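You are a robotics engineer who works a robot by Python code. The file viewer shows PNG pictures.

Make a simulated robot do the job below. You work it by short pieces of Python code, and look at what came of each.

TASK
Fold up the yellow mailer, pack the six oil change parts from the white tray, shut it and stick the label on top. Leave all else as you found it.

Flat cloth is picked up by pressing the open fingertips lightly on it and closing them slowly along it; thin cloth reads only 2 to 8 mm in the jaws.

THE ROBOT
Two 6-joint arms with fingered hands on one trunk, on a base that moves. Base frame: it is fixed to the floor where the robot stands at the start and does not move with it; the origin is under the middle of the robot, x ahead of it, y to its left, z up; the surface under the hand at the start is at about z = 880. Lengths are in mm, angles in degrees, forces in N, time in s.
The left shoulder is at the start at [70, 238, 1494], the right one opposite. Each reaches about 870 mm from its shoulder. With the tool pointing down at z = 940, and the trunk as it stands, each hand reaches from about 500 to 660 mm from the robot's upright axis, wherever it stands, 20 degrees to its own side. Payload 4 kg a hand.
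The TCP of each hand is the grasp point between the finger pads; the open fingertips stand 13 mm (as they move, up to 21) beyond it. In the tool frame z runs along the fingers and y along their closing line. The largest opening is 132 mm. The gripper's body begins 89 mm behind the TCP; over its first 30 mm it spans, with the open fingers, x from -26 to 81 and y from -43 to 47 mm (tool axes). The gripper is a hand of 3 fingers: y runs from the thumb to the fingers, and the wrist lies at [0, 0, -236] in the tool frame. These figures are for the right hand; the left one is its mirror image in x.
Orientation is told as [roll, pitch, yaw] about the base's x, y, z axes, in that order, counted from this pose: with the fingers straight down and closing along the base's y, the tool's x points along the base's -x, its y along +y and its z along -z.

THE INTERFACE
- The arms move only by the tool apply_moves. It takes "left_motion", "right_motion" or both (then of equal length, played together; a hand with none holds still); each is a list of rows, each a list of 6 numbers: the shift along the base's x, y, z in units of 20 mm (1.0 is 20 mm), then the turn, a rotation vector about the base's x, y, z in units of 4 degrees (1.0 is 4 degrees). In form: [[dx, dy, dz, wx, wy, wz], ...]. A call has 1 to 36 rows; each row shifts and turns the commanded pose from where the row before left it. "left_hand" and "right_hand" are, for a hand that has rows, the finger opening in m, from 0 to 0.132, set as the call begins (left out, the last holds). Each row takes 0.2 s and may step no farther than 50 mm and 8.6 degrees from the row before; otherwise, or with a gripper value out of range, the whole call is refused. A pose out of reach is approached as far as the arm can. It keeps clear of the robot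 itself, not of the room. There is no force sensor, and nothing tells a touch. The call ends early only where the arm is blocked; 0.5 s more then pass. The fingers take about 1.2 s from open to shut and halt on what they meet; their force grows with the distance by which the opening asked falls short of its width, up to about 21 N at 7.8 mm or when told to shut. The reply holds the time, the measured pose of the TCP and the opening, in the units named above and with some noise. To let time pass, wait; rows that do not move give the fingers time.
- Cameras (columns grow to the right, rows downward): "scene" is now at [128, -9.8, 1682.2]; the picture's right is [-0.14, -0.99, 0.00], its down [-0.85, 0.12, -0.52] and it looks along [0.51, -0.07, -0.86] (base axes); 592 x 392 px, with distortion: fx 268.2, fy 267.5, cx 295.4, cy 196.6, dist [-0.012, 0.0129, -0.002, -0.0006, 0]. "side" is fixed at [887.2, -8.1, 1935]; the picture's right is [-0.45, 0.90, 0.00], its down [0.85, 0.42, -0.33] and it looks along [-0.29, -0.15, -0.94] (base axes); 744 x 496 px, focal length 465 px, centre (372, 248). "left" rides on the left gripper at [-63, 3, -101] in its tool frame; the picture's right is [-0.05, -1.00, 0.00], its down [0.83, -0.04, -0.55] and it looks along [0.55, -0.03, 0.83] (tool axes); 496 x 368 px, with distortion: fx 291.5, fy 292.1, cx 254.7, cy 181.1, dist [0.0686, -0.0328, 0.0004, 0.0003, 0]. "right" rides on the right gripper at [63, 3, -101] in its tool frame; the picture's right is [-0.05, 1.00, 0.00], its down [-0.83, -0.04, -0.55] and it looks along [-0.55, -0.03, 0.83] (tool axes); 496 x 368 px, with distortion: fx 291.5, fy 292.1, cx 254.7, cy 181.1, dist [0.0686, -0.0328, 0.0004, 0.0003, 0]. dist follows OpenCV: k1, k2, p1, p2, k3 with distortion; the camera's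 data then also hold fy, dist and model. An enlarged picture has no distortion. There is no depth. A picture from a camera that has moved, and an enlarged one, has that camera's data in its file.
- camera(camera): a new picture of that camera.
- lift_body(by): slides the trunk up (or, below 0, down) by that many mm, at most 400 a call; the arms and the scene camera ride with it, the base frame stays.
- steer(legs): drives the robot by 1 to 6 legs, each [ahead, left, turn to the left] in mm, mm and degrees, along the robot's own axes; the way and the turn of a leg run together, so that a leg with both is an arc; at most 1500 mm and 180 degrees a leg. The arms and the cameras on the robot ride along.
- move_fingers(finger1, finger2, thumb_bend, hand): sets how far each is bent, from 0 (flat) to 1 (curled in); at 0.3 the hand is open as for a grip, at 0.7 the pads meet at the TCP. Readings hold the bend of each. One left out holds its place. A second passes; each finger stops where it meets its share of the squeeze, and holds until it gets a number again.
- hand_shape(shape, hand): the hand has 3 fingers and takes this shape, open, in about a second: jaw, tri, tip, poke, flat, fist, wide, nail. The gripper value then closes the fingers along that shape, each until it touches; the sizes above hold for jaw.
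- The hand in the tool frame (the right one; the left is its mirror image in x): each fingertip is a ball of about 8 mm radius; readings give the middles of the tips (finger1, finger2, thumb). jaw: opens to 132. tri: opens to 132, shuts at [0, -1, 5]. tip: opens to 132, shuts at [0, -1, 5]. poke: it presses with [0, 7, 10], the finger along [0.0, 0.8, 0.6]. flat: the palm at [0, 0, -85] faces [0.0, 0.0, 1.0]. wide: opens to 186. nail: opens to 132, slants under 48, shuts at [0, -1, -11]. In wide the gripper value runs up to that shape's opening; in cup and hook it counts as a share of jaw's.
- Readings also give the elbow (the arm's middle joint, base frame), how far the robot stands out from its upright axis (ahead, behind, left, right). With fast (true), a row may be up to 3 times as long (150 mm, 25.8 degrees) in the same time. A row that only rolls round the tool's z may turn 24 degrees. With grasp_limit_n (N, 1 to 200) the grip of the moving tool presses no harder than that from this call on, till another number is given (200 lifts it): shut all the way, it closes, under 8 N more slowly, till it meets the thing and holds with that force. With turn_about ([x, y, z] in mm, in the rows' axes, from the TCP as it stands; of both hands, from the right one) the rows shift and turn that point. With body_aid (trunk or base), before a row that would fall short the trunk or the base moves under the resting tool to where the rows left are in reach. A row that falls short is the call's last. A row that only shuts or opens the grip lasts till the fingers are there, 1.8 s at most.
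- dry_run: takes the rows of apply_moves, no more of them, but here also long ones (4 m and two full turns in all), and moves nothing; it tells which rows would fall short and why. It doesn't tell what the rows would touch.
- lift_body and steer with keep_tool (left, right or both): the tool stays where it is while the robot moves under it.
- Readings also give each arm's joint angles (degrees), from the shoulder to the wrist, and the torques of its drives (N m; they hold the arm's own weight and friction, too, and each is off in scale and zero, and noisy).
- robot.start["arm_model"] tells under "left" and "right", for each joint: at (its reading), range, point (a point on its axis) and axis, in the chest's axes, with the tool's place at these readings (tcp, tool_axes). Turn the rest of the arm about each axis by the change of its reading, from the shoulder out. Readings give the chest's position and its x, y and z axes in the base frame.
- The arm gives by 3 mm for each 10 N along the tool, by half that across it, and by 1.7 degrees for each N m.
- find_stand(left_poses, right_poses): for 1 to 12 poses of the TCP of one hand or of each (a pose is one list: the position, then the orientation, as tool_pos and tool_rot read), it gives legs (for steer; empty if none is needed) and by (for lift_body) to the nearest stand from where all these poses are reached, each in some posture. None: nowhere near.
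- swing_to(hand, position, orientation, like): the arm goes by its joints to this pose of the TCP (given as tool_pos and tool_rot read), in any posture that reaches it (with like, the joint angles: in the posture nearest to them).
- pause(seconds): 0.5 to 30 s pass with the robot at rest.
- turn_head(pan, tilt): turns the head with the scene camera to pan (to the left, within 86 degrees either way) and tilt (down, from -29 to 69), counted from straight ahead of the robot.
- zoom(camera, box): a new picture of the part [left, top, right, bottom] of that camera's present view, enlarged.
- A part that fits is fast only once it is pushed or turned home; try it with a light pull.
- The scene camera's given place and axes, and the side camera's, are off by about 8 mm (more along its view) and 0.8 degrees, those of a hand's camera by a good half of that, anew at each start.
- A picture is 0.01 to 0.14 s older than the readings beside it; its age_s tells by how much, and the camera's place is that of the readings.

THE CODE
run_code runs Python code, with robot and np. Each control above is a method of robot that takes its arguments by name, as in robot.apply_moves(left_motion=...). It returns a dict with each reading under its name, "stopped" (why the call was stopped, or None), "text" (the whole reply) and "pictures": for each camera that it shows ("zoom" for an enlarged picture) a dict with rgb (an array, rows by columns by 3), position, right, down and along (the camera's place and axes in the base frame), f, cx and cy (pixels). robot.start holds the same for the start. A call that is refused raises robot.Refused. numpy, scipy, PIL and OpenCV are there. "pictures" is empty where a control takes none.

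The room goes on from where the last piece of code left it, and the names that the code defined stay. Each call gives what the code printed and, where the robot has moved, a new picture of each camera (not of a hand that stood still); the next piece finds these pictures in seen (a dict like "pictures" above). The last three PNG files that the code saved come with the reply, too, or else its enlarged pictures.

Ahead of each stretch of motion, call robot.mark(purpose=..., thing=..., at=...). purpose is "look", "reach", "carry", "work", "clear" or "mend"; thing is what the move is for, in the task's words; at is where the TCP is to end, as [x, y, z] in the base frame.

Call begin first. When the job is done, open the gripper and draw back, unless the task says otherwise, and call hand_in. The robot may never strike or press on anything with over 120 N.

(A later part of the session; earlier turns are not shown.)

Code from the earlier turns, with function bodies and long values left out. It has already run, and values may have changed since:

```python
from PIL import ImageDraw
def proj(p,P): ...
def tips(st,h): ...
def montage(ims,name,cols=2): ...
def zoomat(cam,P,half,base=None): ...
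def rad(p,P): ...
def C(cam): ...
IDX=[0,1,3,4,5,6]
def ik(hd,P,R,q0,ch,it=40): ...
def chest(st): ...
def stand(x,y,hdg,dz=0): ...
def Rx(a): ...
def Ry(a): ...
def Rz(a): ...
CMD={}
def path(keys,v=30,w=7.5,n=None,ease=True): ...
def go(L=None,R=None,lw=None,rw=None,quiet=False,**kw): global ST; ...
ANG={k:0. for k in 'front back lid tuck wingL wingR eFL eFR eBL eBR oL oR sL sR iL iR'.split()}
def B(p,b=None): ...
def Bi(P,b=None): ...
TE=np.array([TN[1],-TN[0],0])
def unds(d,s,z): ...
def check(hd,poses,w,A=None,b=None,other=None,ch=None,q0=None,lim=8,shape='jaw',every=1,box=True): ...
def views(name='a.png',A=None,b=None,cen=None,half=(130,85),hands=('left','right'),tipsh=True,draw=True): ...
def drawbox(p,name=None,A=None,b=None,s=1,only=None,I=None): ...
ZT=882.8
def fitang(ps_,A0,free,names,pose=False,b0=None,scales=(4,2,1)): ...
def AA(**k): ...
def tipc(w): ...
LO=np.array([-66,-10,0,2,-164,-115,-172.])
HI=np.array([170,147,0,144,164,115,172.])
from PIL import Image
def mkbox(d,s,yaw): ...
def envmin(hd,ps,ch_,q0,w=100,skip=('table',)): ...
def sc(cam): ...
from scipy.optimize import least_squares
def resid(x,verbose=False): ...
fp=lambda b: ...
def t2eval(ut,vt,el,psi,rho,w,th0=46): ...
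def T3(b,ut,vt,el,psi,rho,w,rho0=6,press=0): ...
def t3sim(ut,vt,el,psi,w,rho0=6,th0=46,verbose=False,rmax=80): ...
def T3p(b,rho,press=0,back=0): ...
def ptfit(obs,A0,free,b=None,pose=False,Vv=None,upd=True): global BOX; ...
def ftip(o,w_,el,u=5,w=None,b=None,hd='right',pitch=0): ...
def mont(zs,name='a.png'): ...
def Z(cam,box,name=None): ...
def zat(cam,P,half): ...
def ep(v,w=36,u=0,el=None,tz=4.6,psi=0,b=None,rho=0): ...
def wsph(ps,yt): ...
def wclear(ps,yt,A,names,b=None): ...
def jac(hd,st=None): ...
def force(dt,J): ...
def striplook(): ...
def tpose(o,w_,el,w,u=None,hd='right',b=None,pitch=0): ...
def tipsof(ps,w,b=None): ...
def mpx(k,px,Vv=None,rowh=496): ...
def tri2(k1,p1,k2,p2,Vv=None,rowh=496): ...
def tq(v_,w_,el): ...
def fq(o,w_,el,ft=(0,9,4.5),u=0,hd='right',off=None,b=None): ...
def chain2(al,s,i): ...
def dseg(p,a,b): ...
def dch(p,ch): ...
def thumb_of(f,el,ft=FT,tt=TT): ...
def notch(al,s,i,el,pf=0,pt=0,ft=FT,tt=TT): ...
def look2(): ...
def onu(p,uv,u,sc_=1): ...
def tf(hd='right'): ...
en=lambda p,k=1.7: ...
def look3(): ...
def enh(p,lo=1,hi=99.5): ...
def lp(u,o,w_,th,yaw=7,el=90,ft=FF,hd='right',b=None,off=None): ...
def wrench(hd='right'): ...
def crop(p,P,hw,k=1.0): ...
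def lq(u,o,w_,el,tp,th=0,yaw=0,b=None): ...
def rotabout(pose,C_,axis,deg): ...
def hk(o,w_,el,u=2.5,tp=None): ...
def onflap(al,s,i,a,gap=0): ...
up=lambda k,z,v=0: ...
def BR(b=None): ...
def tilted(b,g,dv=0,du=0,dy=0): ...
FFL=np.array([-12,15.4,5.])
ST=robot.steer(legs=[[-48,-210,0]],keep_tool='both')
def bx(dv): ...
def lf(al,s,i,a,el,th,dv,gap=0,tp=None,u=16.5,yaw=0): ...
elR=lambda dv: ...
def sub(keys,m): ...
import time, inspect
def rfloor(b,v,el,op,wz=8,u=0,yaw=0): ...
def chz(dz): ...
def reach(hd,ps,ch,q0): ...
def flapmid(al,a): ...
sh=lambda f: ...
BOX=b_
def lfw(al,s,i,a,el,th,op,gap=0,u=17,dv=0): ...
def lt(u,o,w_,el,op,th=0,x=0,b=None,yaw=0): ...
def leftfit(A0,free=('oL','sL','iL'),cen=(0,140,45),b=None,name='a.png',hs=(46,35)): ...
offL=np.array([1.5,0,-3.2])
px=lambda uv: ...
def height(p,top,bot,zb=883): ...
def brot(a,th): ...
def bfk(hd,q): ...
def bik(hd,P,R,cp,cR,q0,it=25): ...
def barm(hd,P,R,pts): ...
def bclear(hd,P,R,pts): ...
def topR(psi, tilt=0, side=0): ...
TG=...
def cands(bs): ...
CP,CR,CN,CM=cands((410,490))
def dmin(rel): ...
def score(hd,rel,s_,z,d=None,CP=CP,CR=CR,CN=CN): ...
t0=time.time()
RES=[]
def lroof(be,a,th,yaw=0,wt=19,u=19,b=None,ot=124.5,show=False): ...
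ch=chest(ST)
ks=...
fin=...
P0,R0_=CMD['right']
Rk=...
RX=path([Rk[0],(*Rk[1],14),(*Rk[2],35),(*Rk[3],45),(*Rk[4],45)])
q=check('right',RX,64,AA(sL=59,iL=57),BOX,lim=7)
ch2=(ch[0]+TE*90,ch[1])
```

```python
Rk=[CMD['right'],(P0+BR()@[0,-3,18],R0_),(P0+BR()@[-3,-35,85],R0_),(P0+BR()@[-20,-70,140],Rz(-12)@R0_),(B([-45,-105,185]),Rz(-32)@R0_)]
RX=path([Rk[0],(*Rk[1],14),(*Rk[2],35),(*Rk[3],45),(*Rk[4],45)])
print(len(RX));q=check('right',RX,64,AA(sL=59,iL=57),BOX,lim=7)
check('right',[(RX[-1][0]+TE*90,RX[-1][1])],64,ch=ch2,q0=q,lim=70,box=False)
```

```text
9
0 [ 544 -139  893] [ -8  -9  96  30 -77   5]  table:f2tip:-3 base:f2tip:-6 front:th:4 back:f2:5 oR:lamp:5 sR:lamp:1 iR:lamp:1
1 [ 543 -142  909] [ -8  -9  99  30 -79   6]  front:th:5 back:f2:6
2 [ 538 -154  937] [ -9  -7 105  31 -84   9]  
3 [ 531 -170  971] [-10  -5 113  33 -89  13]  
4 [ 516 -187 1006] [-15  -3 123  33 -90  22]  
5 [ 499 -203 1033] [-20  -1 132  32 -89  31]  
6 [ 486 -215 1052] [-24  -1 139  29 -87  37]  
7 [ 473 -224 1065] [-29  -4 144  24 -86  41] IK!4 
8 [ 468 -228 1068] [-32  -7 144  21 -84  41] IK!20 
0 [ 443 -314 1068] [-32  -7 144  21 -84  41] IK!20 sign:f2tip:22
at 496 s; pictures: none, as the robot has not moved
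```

```python
for u,v,w_,yw,rx in ((-20,-60,185,-10,0),(-25,-50,190,0,0),(-30,-50,200,0,8),(-35,-40,190,5,0),(-20,-45,215,-10,10)):
    ps=(B([u,v,w_]),Rz(yw)@BR()@Rx(rx)@BR().T@R0_)
    q,e,_=ik('right',*ps,[-10,0,0,130,30,-90,20],ch)
    print((u,v,w_,yw,rx),q[IDX].round(),round(e),envmin('right',(ps[0]+TE*90,ps[1]),ch2,q,64)[:4])
```

```text
(-20, -60, 185, -10, 0) [-14.  -3. 135.  32. -98.  31.] 0 (7, 17, 'sign', 'f2')
(-25, -50, 190, 0, 0) [  -9.   -3.  131.   36. -104.   25.] 0 (7, 32, 'sign', 'f2')
(-30, -50, 200, 0, 8) [-13.   6. 132.  50. -93.  28.] 0 (12, 33, 'sign', 'f2')
(-35, -40, 190, 5, 0) [  -8.   -6.  130.   35. -108.   20.] 0 (4, 46, 'sign', 'f2')
(-20, -45, 215, -10, 10) [-16.   3. 136.  44. -89.  34.] 0 (8, 32, 'sign', 'f2')
at 496 s; pictures: none, as the robot has not moved
```

```python
Rk=[CMD['right'],(P0+BR()@[0,-3,18],R0_),(P0+BR()@[-3,-35,85],R0_),(B([-30,-50,200]),BR()@Rx(8)@BR().T@R0_)]
RX=path([Rk[0],(*Rk[1],14),(*Rk[2],35),(*Rk[3],42)])
check('right',RX,64,AA(sL=59,iL=57),BOX,lim=4)
robot.mark(purpose="work",thing="yellow mailer (grip the rolled left wall, right hand leaves the box)",at=[float(x) for x in ks[0][0][0]])
Lk=sub([CMD['left'],ks[0][0]],[2])
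ok=go(L=Lk,R=[CMD['right']]*3+RX,lw=60)
print(np.round([Bi(t) for t in tips(ST,'left')],1))
V=views('a.png',ANG,BOX,draw=False)
A_,b_=fitang([V['side'],V['scene']],AA(sL=59,iL=57),['back'],['lid','tuck','wingR','wingL','front','oR'],pose=True,b0=BOX,scales=(3,2,1))
V=views('a.png',A_,b_)
```

```text
0 [ 544 -139  892] [ -8  -9  96  30 -77   5]  table:f2tip:-3 base:f2tip:-7 front:th:4 sR:lamp:0 iR:lamp:0
1 [ 543 -142  906] [ -8  -9  99  30 -79   6]  
2 [ 539 -153  929] [ -9  -7 104  31 -83   8]  sign:wrist:19
3 [ 533 -168  960] [-10  -5 110  33 -87  12]  
4 [ 526 -174  992] [-11  -3 116  36 -90  15]  
5 [ 516 -178 1026] [-12   0 122  42 -92  20]  
6 [ 505 -180 1063] [-13   4 129  47 -93  25]  
7 [ 499 -180 1083] [-13   6 132  50 -93  28]  
t 499.0 stopped None base [128.8, -96.0, 0.5] chest z 1431.1
left [603.  -63.  929.1] err [-3.1 -0.9  5.1] [-0.   0.3 -0.2] w 60.1 q [  13.5   -9.3   79.7   27.3  -95.  -109.6] 
    tq [8.99, -1.97, 5.86, -0.02, 0.34, 0.01] tips [[-11.8, 38.4, 5.2], [12.4, 36.5, 5.0], [-0.4, -38.9, 3.9]]
right [ 497.8 -183.7 1085.4] err [-1.  -3.4  2.6] [-0.   0.2  0.2] w 64.0 q [-13.5   7.  133.6  50.3 -93.8  29.5] 
    tq [4.53, 0.63, 6.19, 0.59, 0.55, -0.08] tips [[11.9, 40.6, 5.6], [-12.2, 40.0, 4.4], [0.6, -40.9, 3.9]]
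[[ 16.6  59.9  61.6]
 [ 40.6  60.7  65.1]
 [ 38.3 123.2  21.2]]
{'back': 82.8} [ 537.6 -140.7  -18.1] inliers 0.48
at 499 s; pictures: scene, right, left, side, a.png
```

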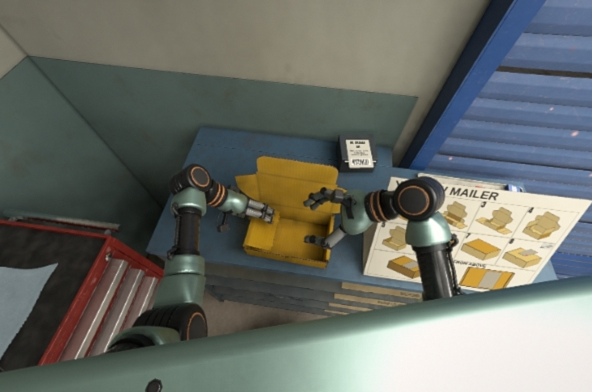

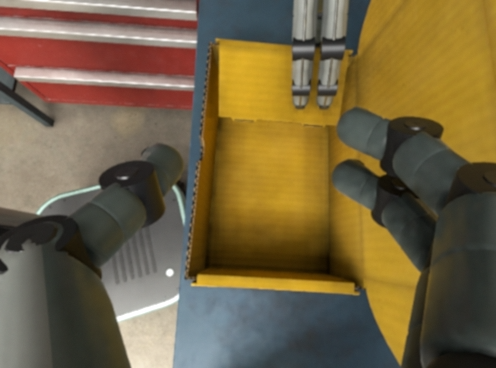

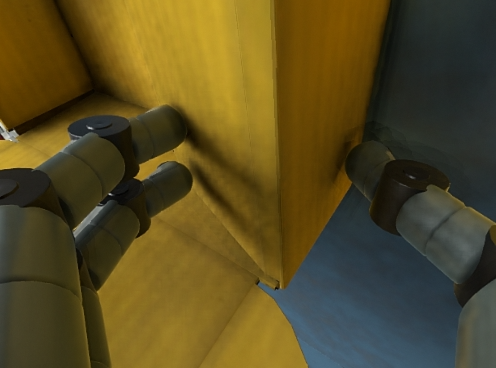

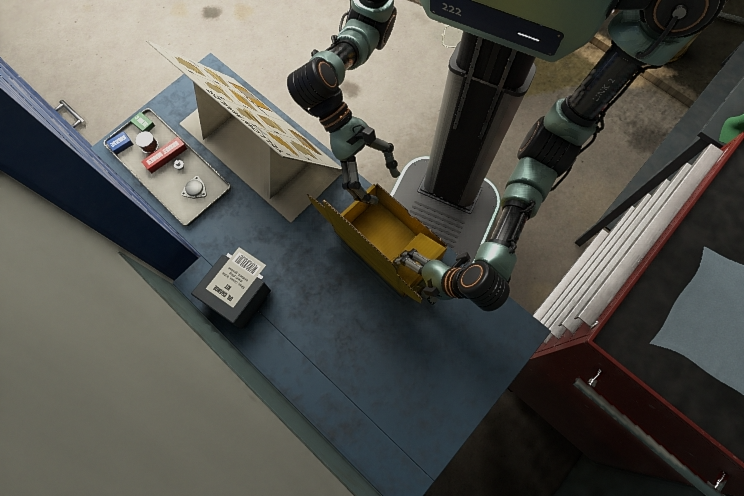

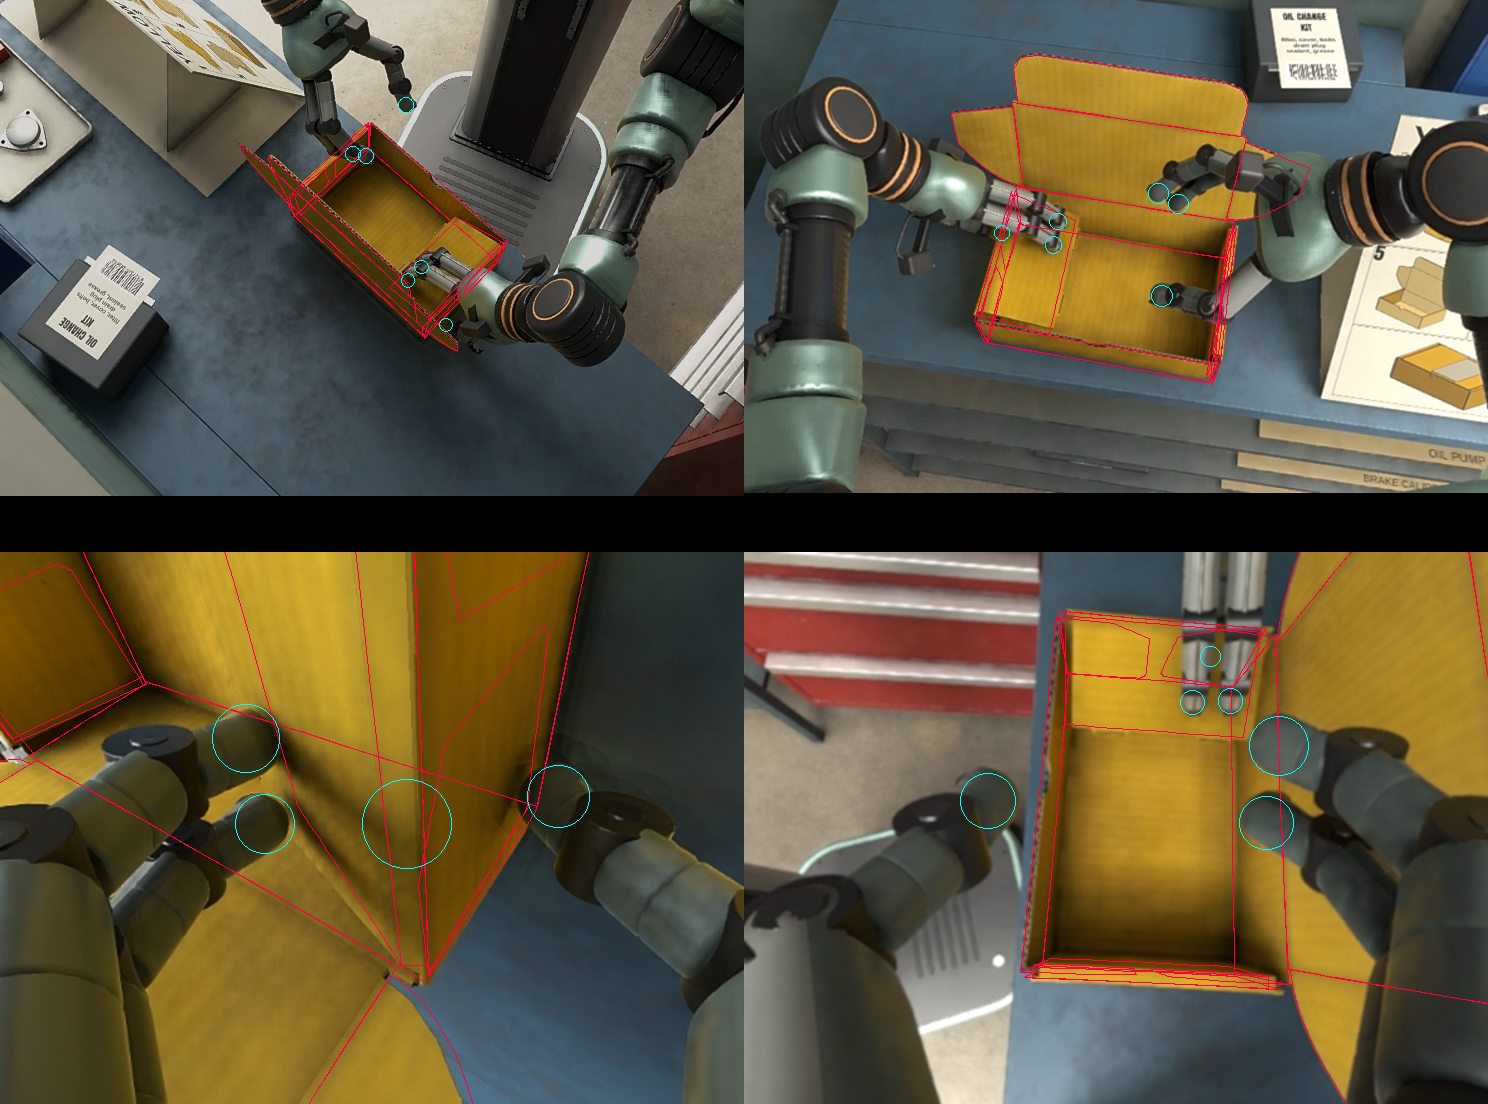

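```python
robot.mark(purpose="work",thing="yellow mailer (side step so the left hand can finish the left wall)",at=[float(x) for x in CMD['left'][0]])
pre=np.array(ST['left_tool_pos'])
r=robot.steer(legs=[[-25,-87,0]],keep_tool='left'); ST=r
print(r['stopped']); print(r['text'][:300]); print(pre, ST['left_tool_pos'], ST['robot x, y, heading'], ST['left_joint angles'], ST['right_tool_pos'])
print(np.round([Bi(t) for t in tips(ST,'left')],1))
V=views('a.png',AA(sL=59,iL=57),BOX)
```

```text
None
time_s: 501.9
left_tool_pos: [605.2, -62.6, 926.5]
left_tool_rot: [35.0, 10.7, 159.8]
left_width: 60.0
left_shape: wide
left_bend: [0.51, 0.52, 0.51]
left_fingertips: [[-12.3, 38.8, 6.1], [12.4, 36.5, 5.0], [-0.4, -38.9, 3.9]]
left_joint angles: [18.2, 2.7, 0.0, 74.0, 39.0, -95.5, -112.2]
left_joint
[603.  -63.  929.1] [605.2, -62.6, 926.5] [102.3, -187.2, 0.2] [18.2, 2.7, 0.0, 74.0, 39.0, -95.5, -112.2] [474.8, -269.8, 1087.0]
[[ 18.2  60.1  58.4]
 [ 42.6  61.7  62.5]
 [ 40.3 124.3  18.6]]
at 502 s; pictures: scene, right, side, a.png
```

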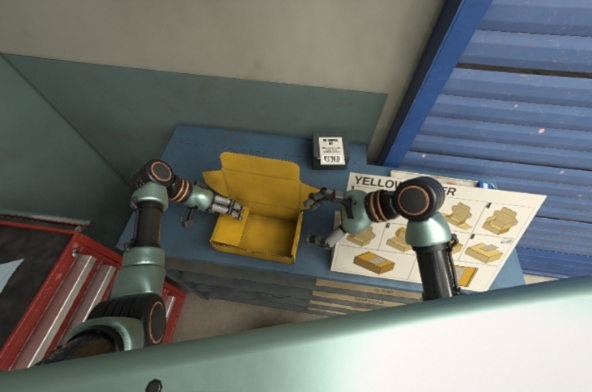

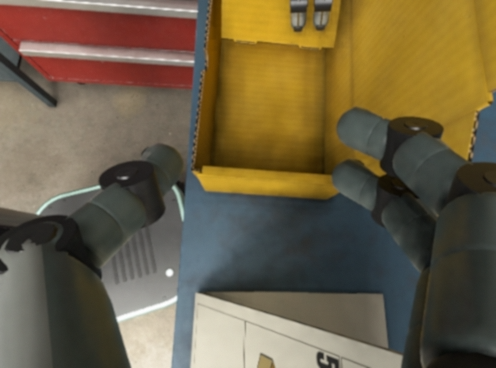

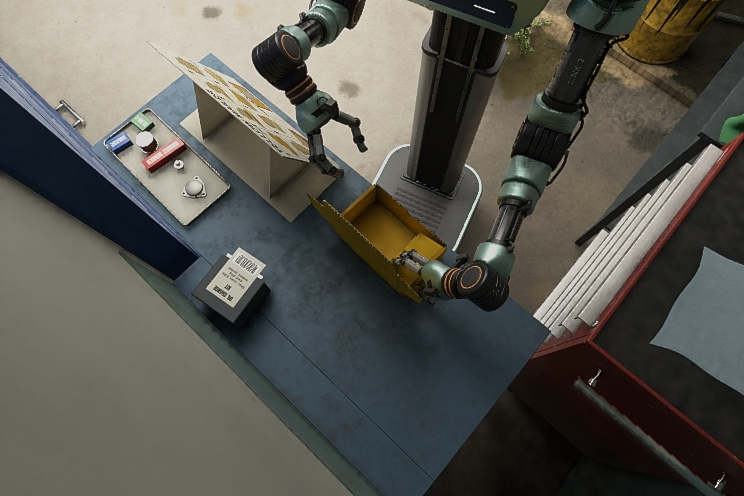

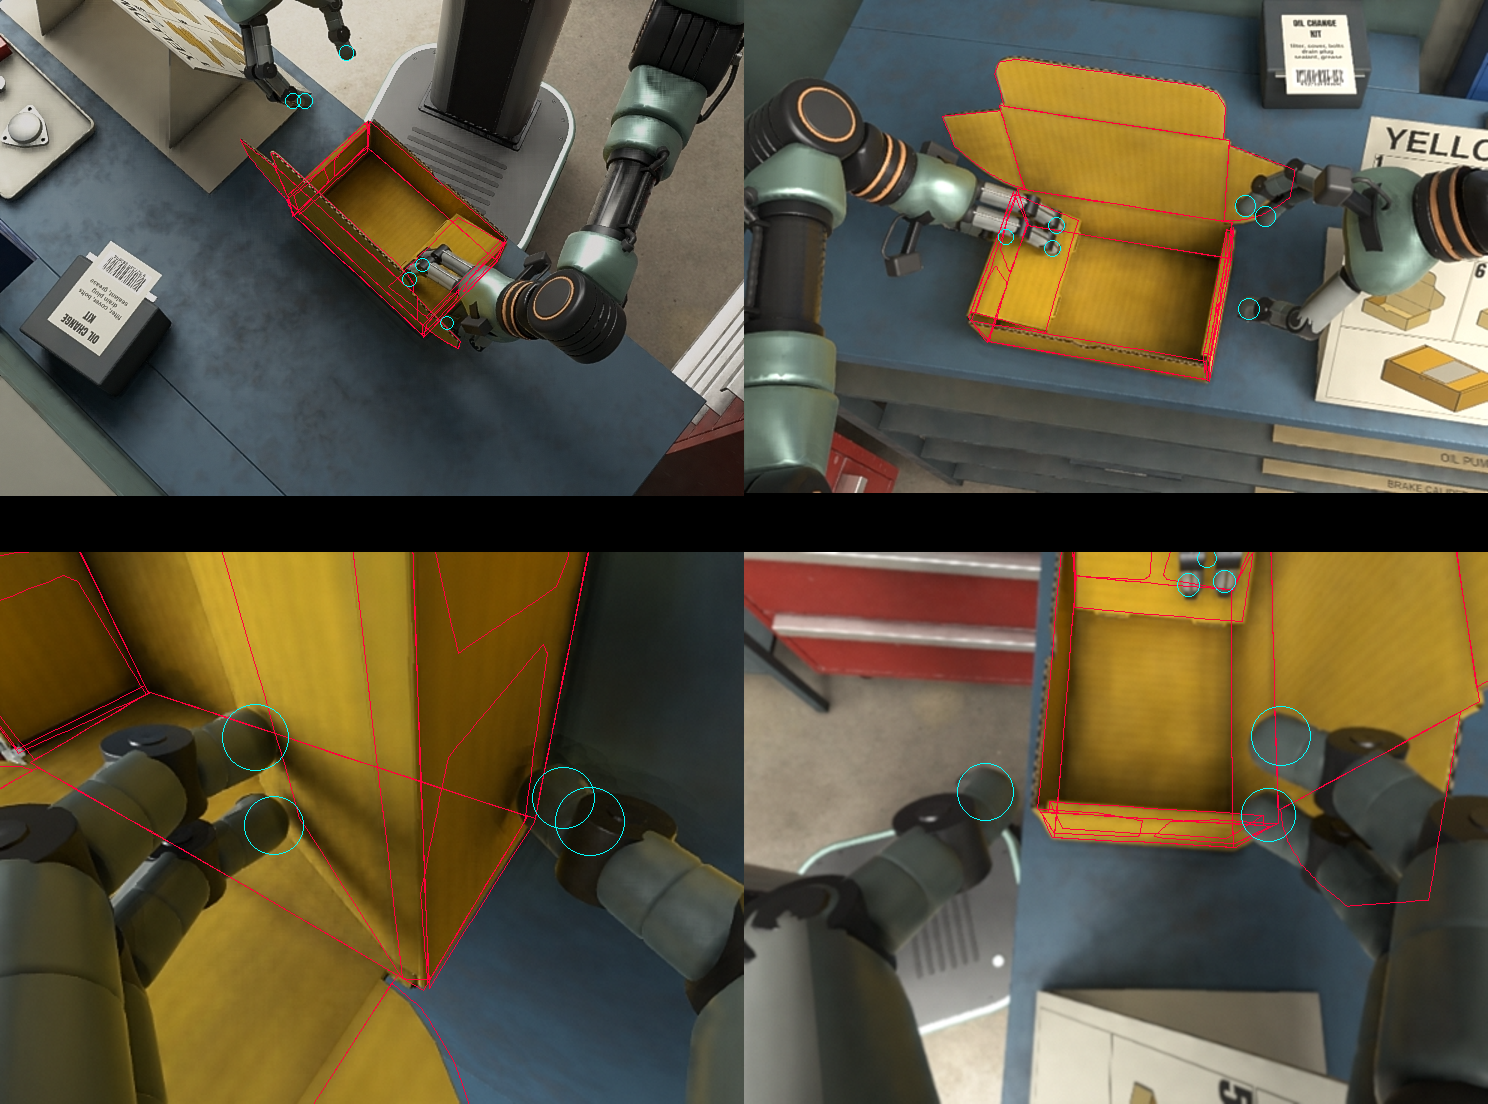

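```python
def ride(hd,b0,b1):
    Rr=Rz(b1[2]-b0[2]);P,R=CMD[hd];CMD[hd]=(Rr@(P-[b0[0],b0[1],0])+[b1[0],b1[1],0],Rr@R)
ride('right',[128.8,-96.0,.5],ST['robot x, y, heading']); print(CMD['right'][0],ST['right_tool_pos'])
ks=[lroof(127,50,20,-4,show=True),lroof(138,53,29,-6,show=True),lroof(148,55.5,37,-7,show=True)]
Lk=path([CMD['left']]+[k[0] for k in ks],v=12,w=6)
print(len(Lk))
robot.mark(purpose="work",thing="yellow mailer (fold the left inner wall down)",at=[float(x) for x in Lk[-1][0]])
ok=go(L=Lk[:3],lw=53,quiet=True) and go(L=Lk[3:],lw=45)
print(np.round([Bi(t) for t in tips(ST,'left')],1))
V=views('a.png',AA(sL=72,iL=76),BOX,cen=B([0,60,30]),half=(75,55))
```

```text
[ 471.8 -273.4 1082.8] [474.8, -269.8, 1087.0]
127 [62. 49.] el 60 op 57 [-0.  0.]
138 [65. 38.] el 65 op 52 [-0. -0.]
148 [70. 29.] el 70 op 44 [ 0. -0.]
6
t 504.2 stopped None base [102.3, -187.3, 0.2] chest z 1431.8
left [607.6 -60.6 915.7] err [ 0.2 -1.2  5.3] [ 0.3  0.4 -0. ] w 40.1 q [   0.2    2.4   92.3   37.7  -70.9 -127.3] 
    tq [5.75, 0.48, 5.07, -0.03, 0.28, -0.05] tips [[-11.6, 29.0, 4.8], [11.8, 24.5, 4.1], [-0.2, -26.2, 2.6]]
[[ 20.5  70.3  30.3]
 [ 40.2  72.4  43.5]
 [ 45.9 120.2  23.6]]
at 504 s; pictures: scene, left, side, a.png
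```

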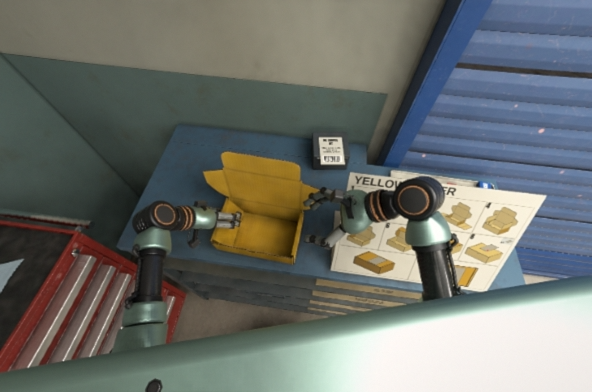

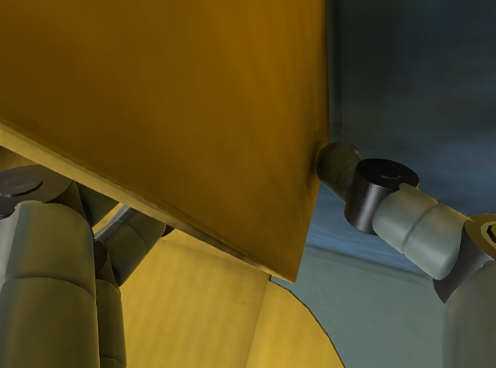

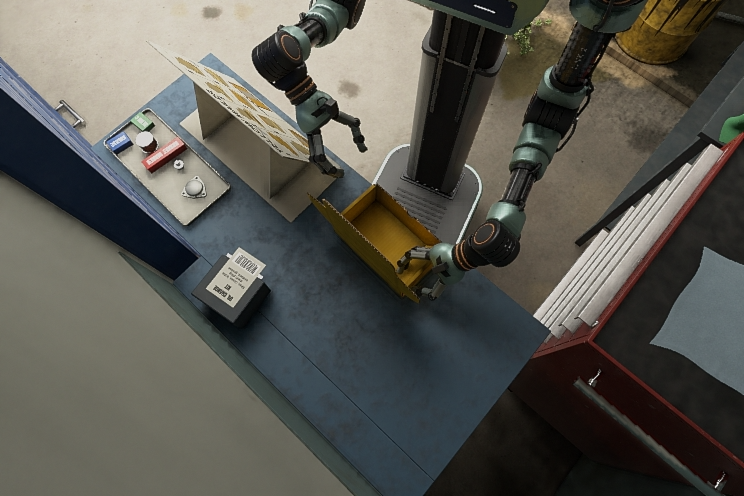

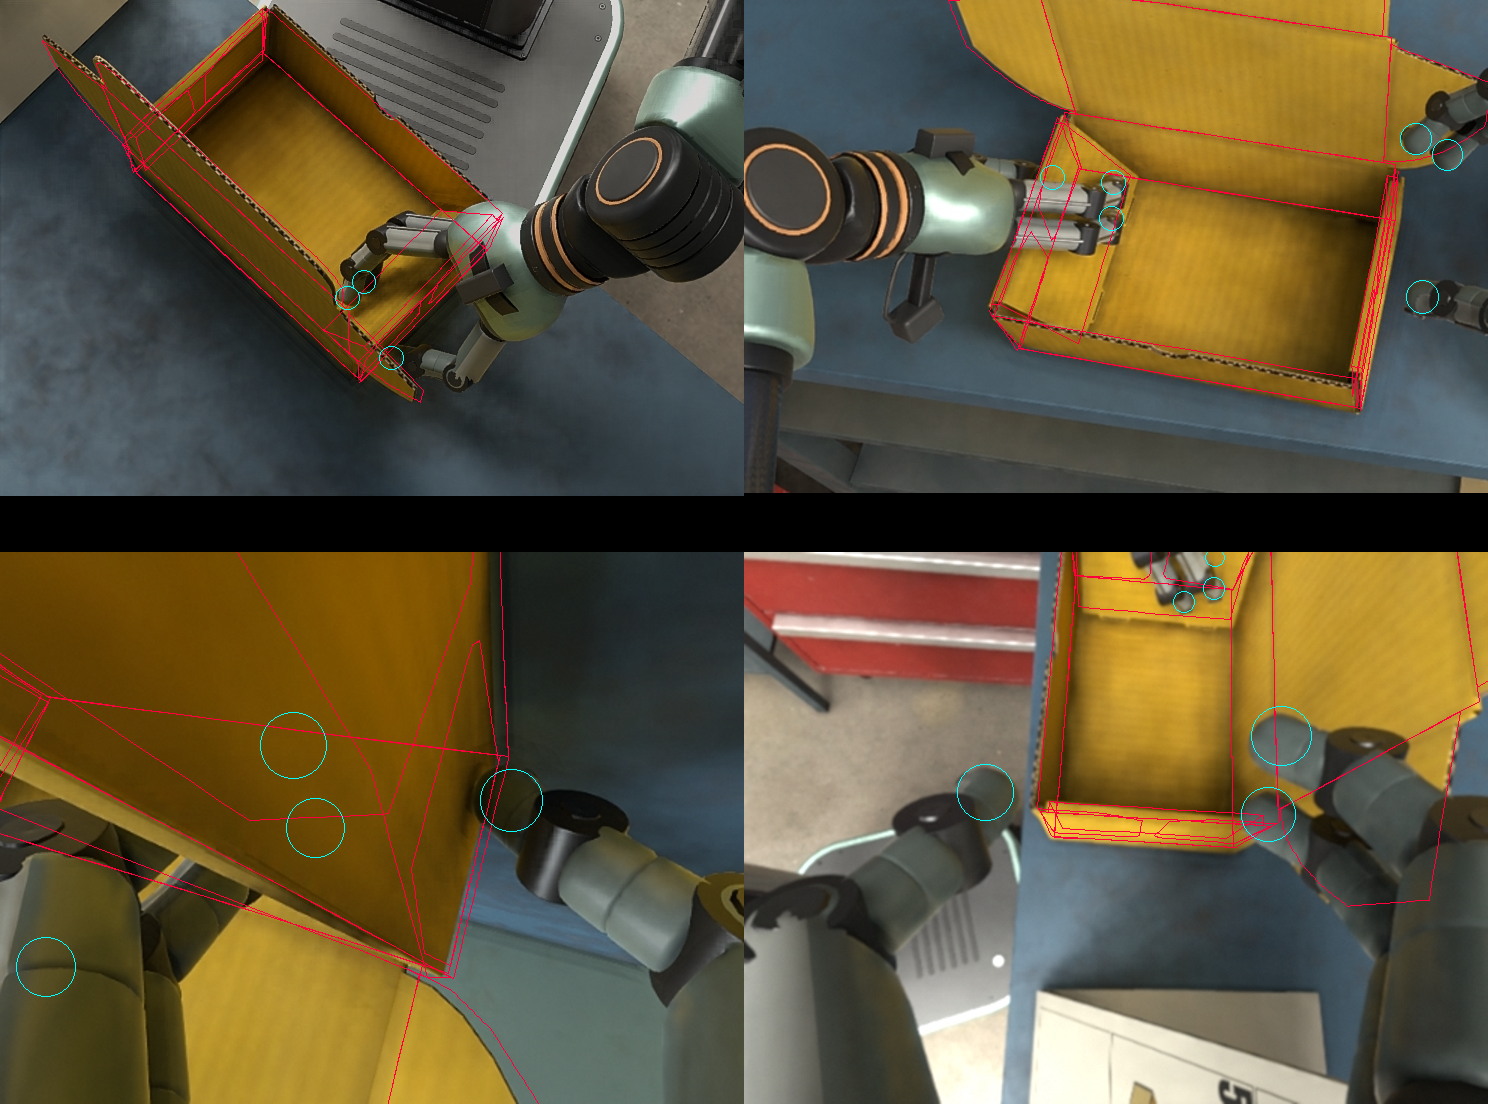

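```python
def trio(cen=(15,80,25),hs=(20,16,55),A=None,b=None,name='a.png',draw=True):
    b=b or BOX;c_=B(cen,b);ims=[];ps=[]
    for cam,hf in zip(('side','scene','right'),hs):
        p=zat(cam,c_,hf) if cam!='right' else zoomat(cam,c_,hf,C(cam));ps.append(p)
        s=744/p['rgb'].shape[1];I=Image.fromarray(p['rgb']).resize((744,int(p['rgb'].shape[0]*s)),Image.BICUBIC)
        J=drawbox(p,None,A,b,s);D=ImageDraw.Draw(J)
        for P in tips(ST,'left'):
            u,v=(proj(p,P)+.5)*s;r=rad(p,P)*s;D.ellipse([u-r,v-r,u+r,v+r],outline=(0,255,255))
        ims+=[I,J]
    montage(ims,name);return ps
ps=trio(hs=(30,22,50),A=AA(sL=70,iL=68),b=bx(-2.5))
```

```text
at 504 s; pictures: a.png
```

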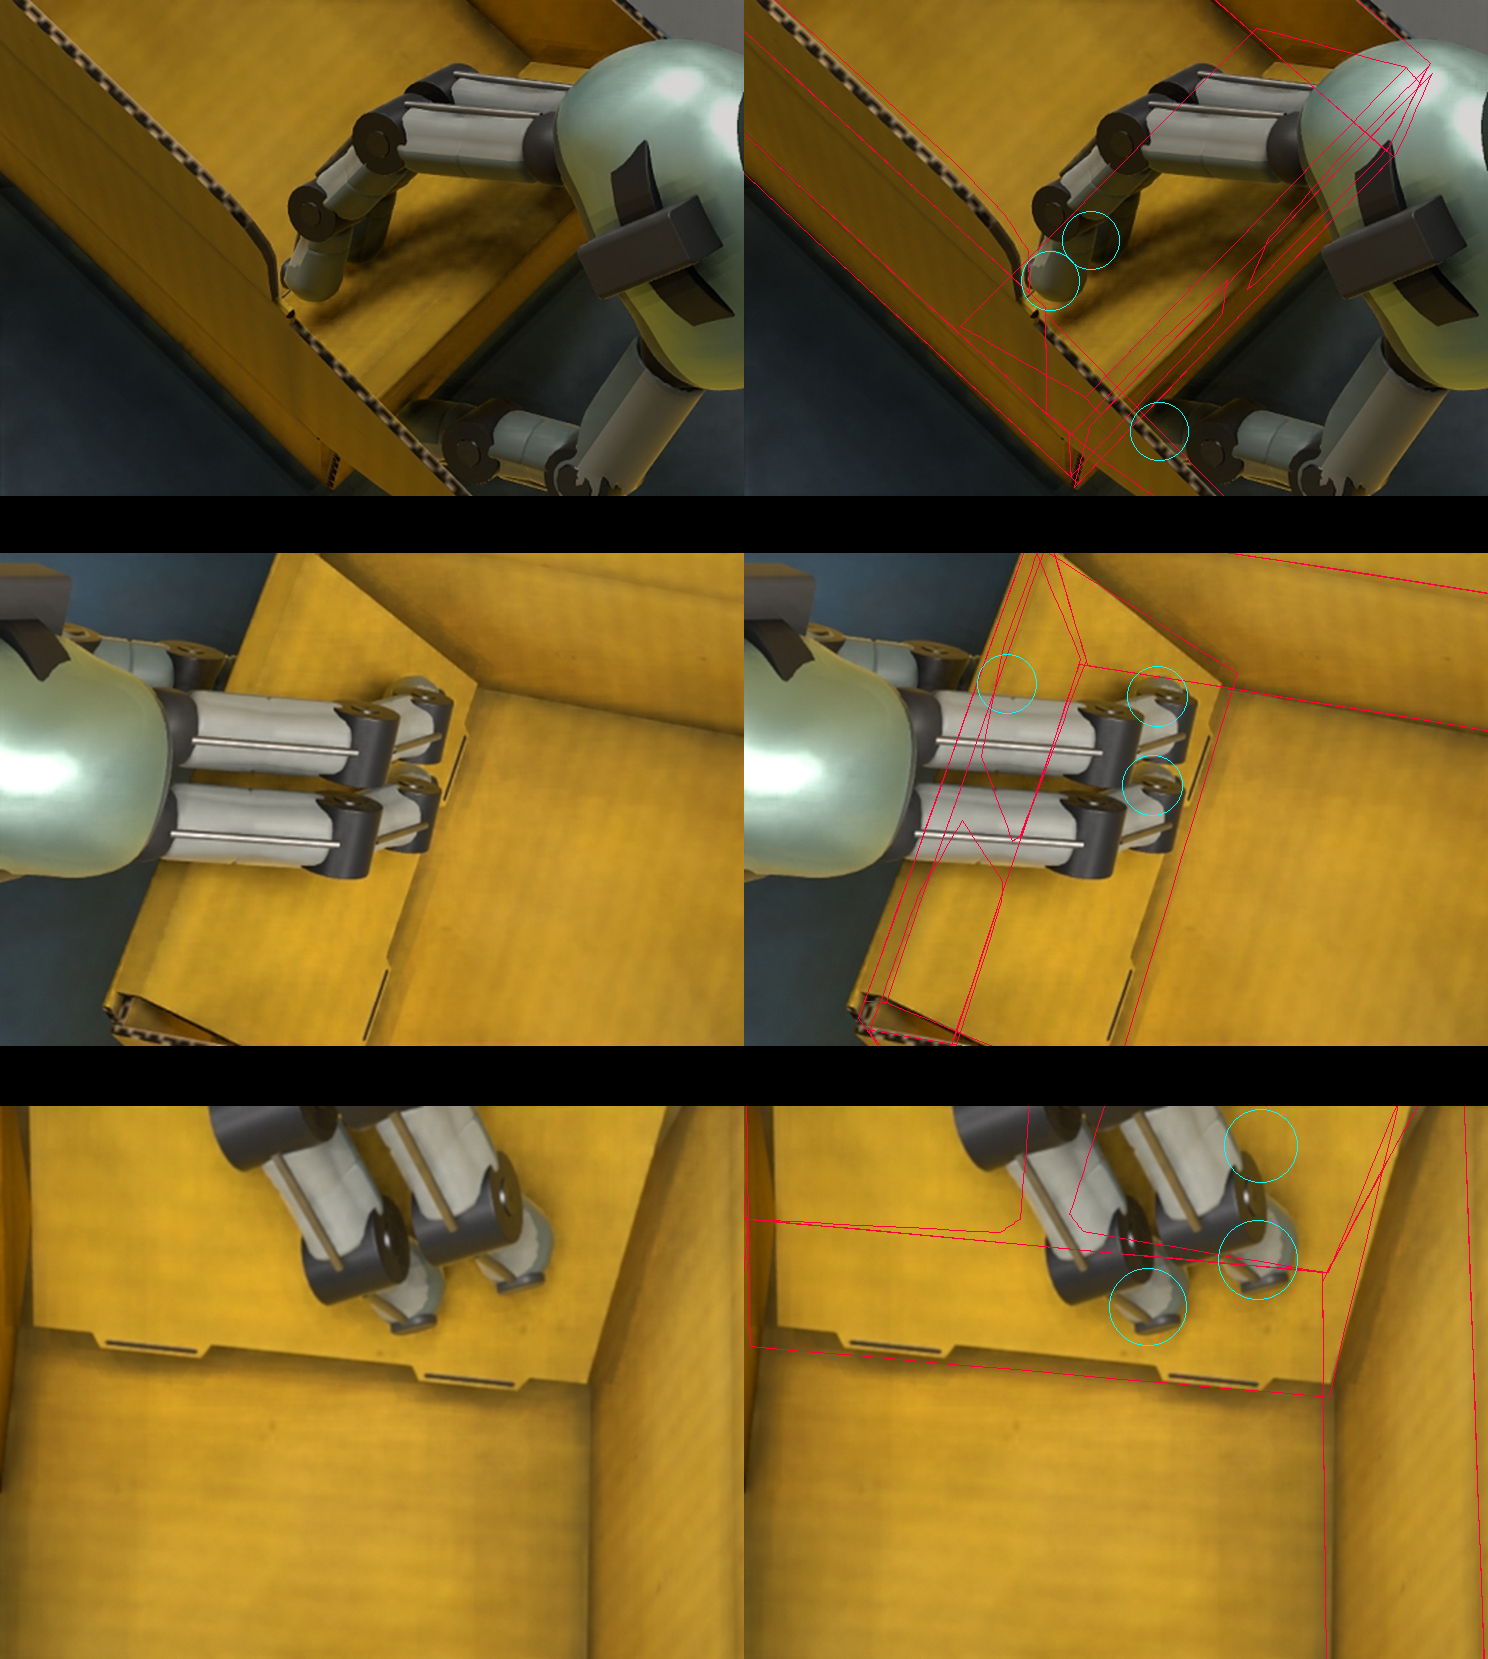

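```python
ANG.update(sL=72,iL=74)
V=views('a.png',ANG,BOX,draw=False,hands=())
for nm in (['lid','tuck','wingR','wingL','front','oR'],['front','oR','oL','back'],['lid','tuck','wingR','wingL']):
    A_,b_=fitang([V['side'],V['scene']],ANG,[],nm,pose=True,b0=BOX,scales=(3,2,1))
A_,b_=fitang([V['side'],V['scene']],ANG,['back','front','lid'],['lid','tuck','wingR','wingL','front','oR','oL'],pose=True,b0=BOX,scales=(3,2,1))
print(np.round([Bi(t,b_) for t in tips(ST,'left')],1))
V=views('a.png',A_,b_,cen=B([0,20,30]),half=(70,50))
```

```text
{} [ 542.2 -143.5  -18.9] inliers 0.38
{} [ 538.1 -143.8  -19. ] inliers 0.36
{} [ 543.1 -143.2  -19. ] inliers 0.56
{'back': 114.2, 'front': 44.4, 'lid': -31.0} [ 575.5 -152.1  -19.1] inliers 0.57
[[-15.   69.5  30.3]
 [  4.7  71.9  43.5]
 [  9.5 119.9  23.6]]
at 504 s; pictures: a.png
```

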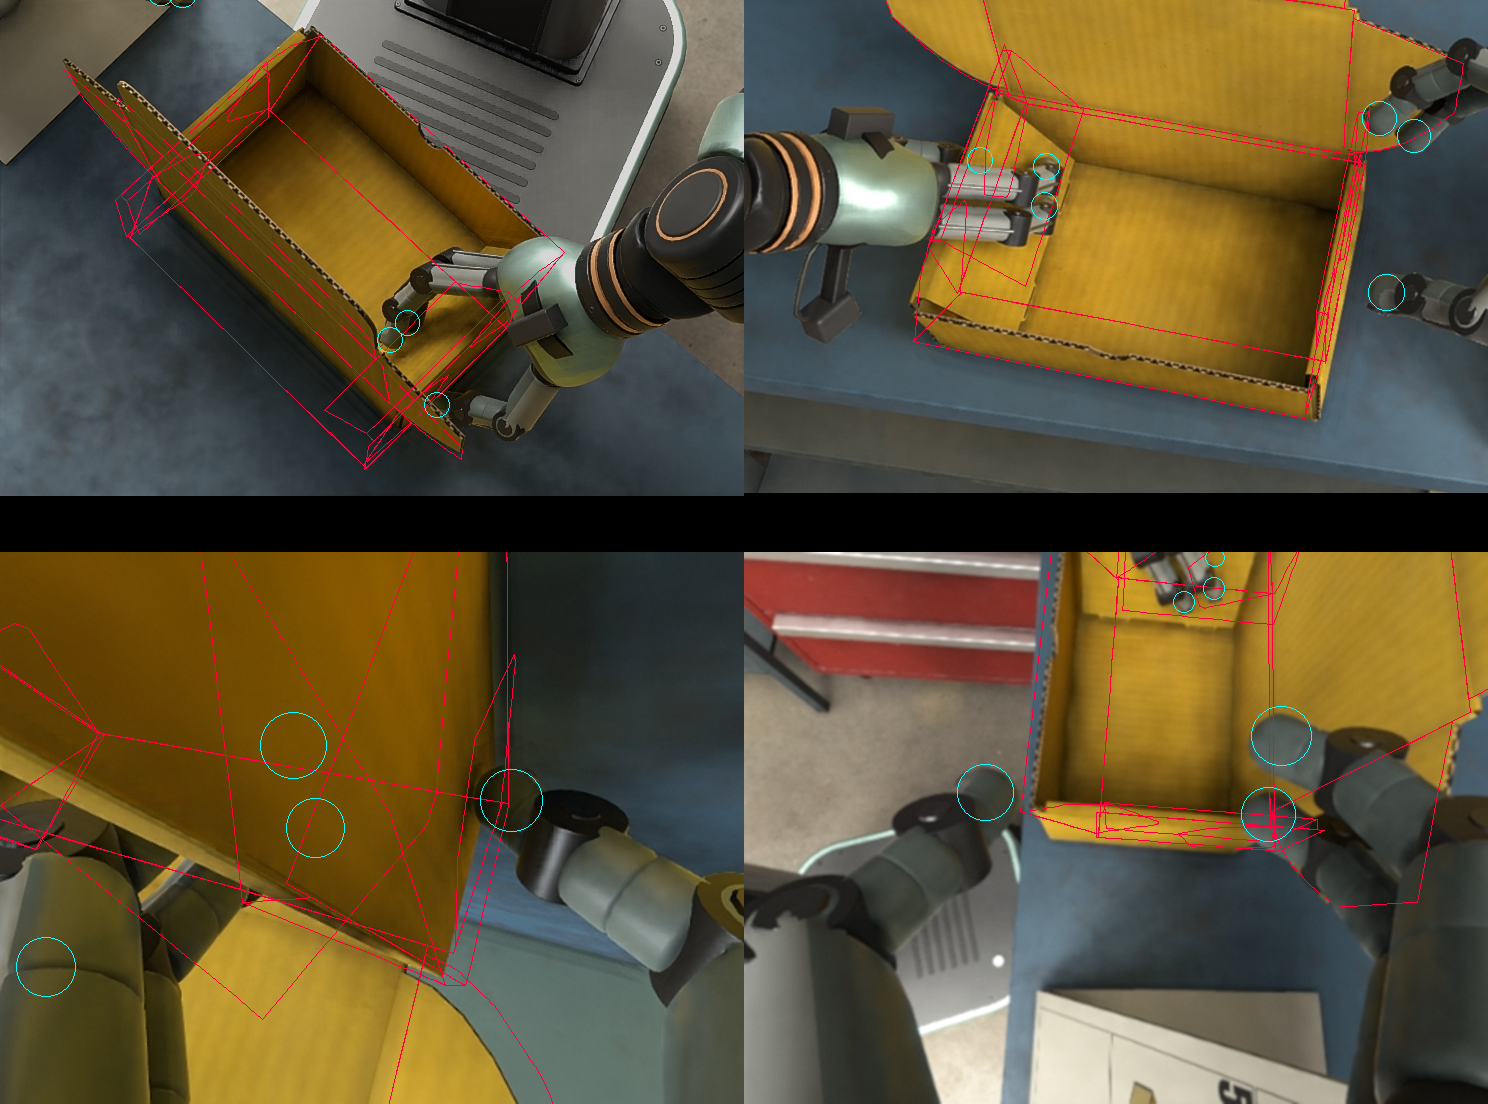

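```python
BOX=dict(c=np.array([542.2,-143.5,ZT]),yaw=-19.0);B0=dict(BOX); offL=np.array([0,0,-4.])
k1,op1=lroof(164,58,45,-7,u=18,ot=123,wt=21,show=True)
fin=lq(17.5,92,13.5+offL[2],90,FFL,th=50,yaw=-7)
print(np.round([Bi(fin[0]+fin[1]@np.array(t)) for t in ([-12,15.4,5],[12,15.4,5],[0,-15.5,4])],1))
La=path([CMD['left'],k1],v=8,w=5,ease=False);Lb=path([k1,fin],v=5,w=4,ease=False)
print(len(La),len(Lb))
free=np.array([ST['left_joint torques'][i] for i in IDX])
ok=go(L=La,lw=28)
print(np.round([Bi(t) for t in tips(ST,'left')],1))
ok=ok and go(L=Lb,lw=15)
print(np.round([Bi(t) for t in tips(ST,'left')],1))
ps=trio(cen=(0,95,25),hs=(30,26,60),A=AA(sL=75,iL=99))
```

```text
164 [82. 17.] el 82 op 26 [-0. -0.]
[[ 17.5  92.    9.5]
 [ 32.8  90.1  27.9]
 [ 28.2 121.8  19.3]]
3 3
t 505.4 stopped None base [102.3, -187.3, 0.2] chest z 1431.8
left [600.6 -56.  911.2] err [-1.8 -0.7  6.4] [-0.   0.2 -0.3] w 25.6 q [  -9.1   -1.9   98.7   30.   -55.4 -130.3] 
    tq [3.79, 1.13, 5.72, -0.41, 0.37, -0.02] tips [[-11.8, 20.9, 3.8], [11.2, 15.5, 3.5], [0.3, -18.6, 2.6]]
[[ 16.4  81.7  19.4]
 [ 33.6  84.9  35.3]
 [ 32.8 119.2  25. ]]
t 506.5 stopped None base [102.3, -187.3, 0.2] chest z 1431.8
left [597.6 -52.4 909.4] err [-1.3 -2.3  4.7] [-0.2  0.6 -0. ] w 22.5 q [ -14.    -5.3  100.3   25.2  -44.3 -130.9] 
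    tq [3.3, -0.86, 6.49, 0.01, 0.5, -0.11] tips [[-12.2, 18.6, 3.9], [12.0, 12.3, 3.3], [-0.2, -17.6, 3.0]]
[[ 15.5  86.2  14.9]
 [ 31.4  90.8  33.7]
 [ 27.  121.4  24.4]]
at 507 s; pictures: scene, left, side, a.png
```

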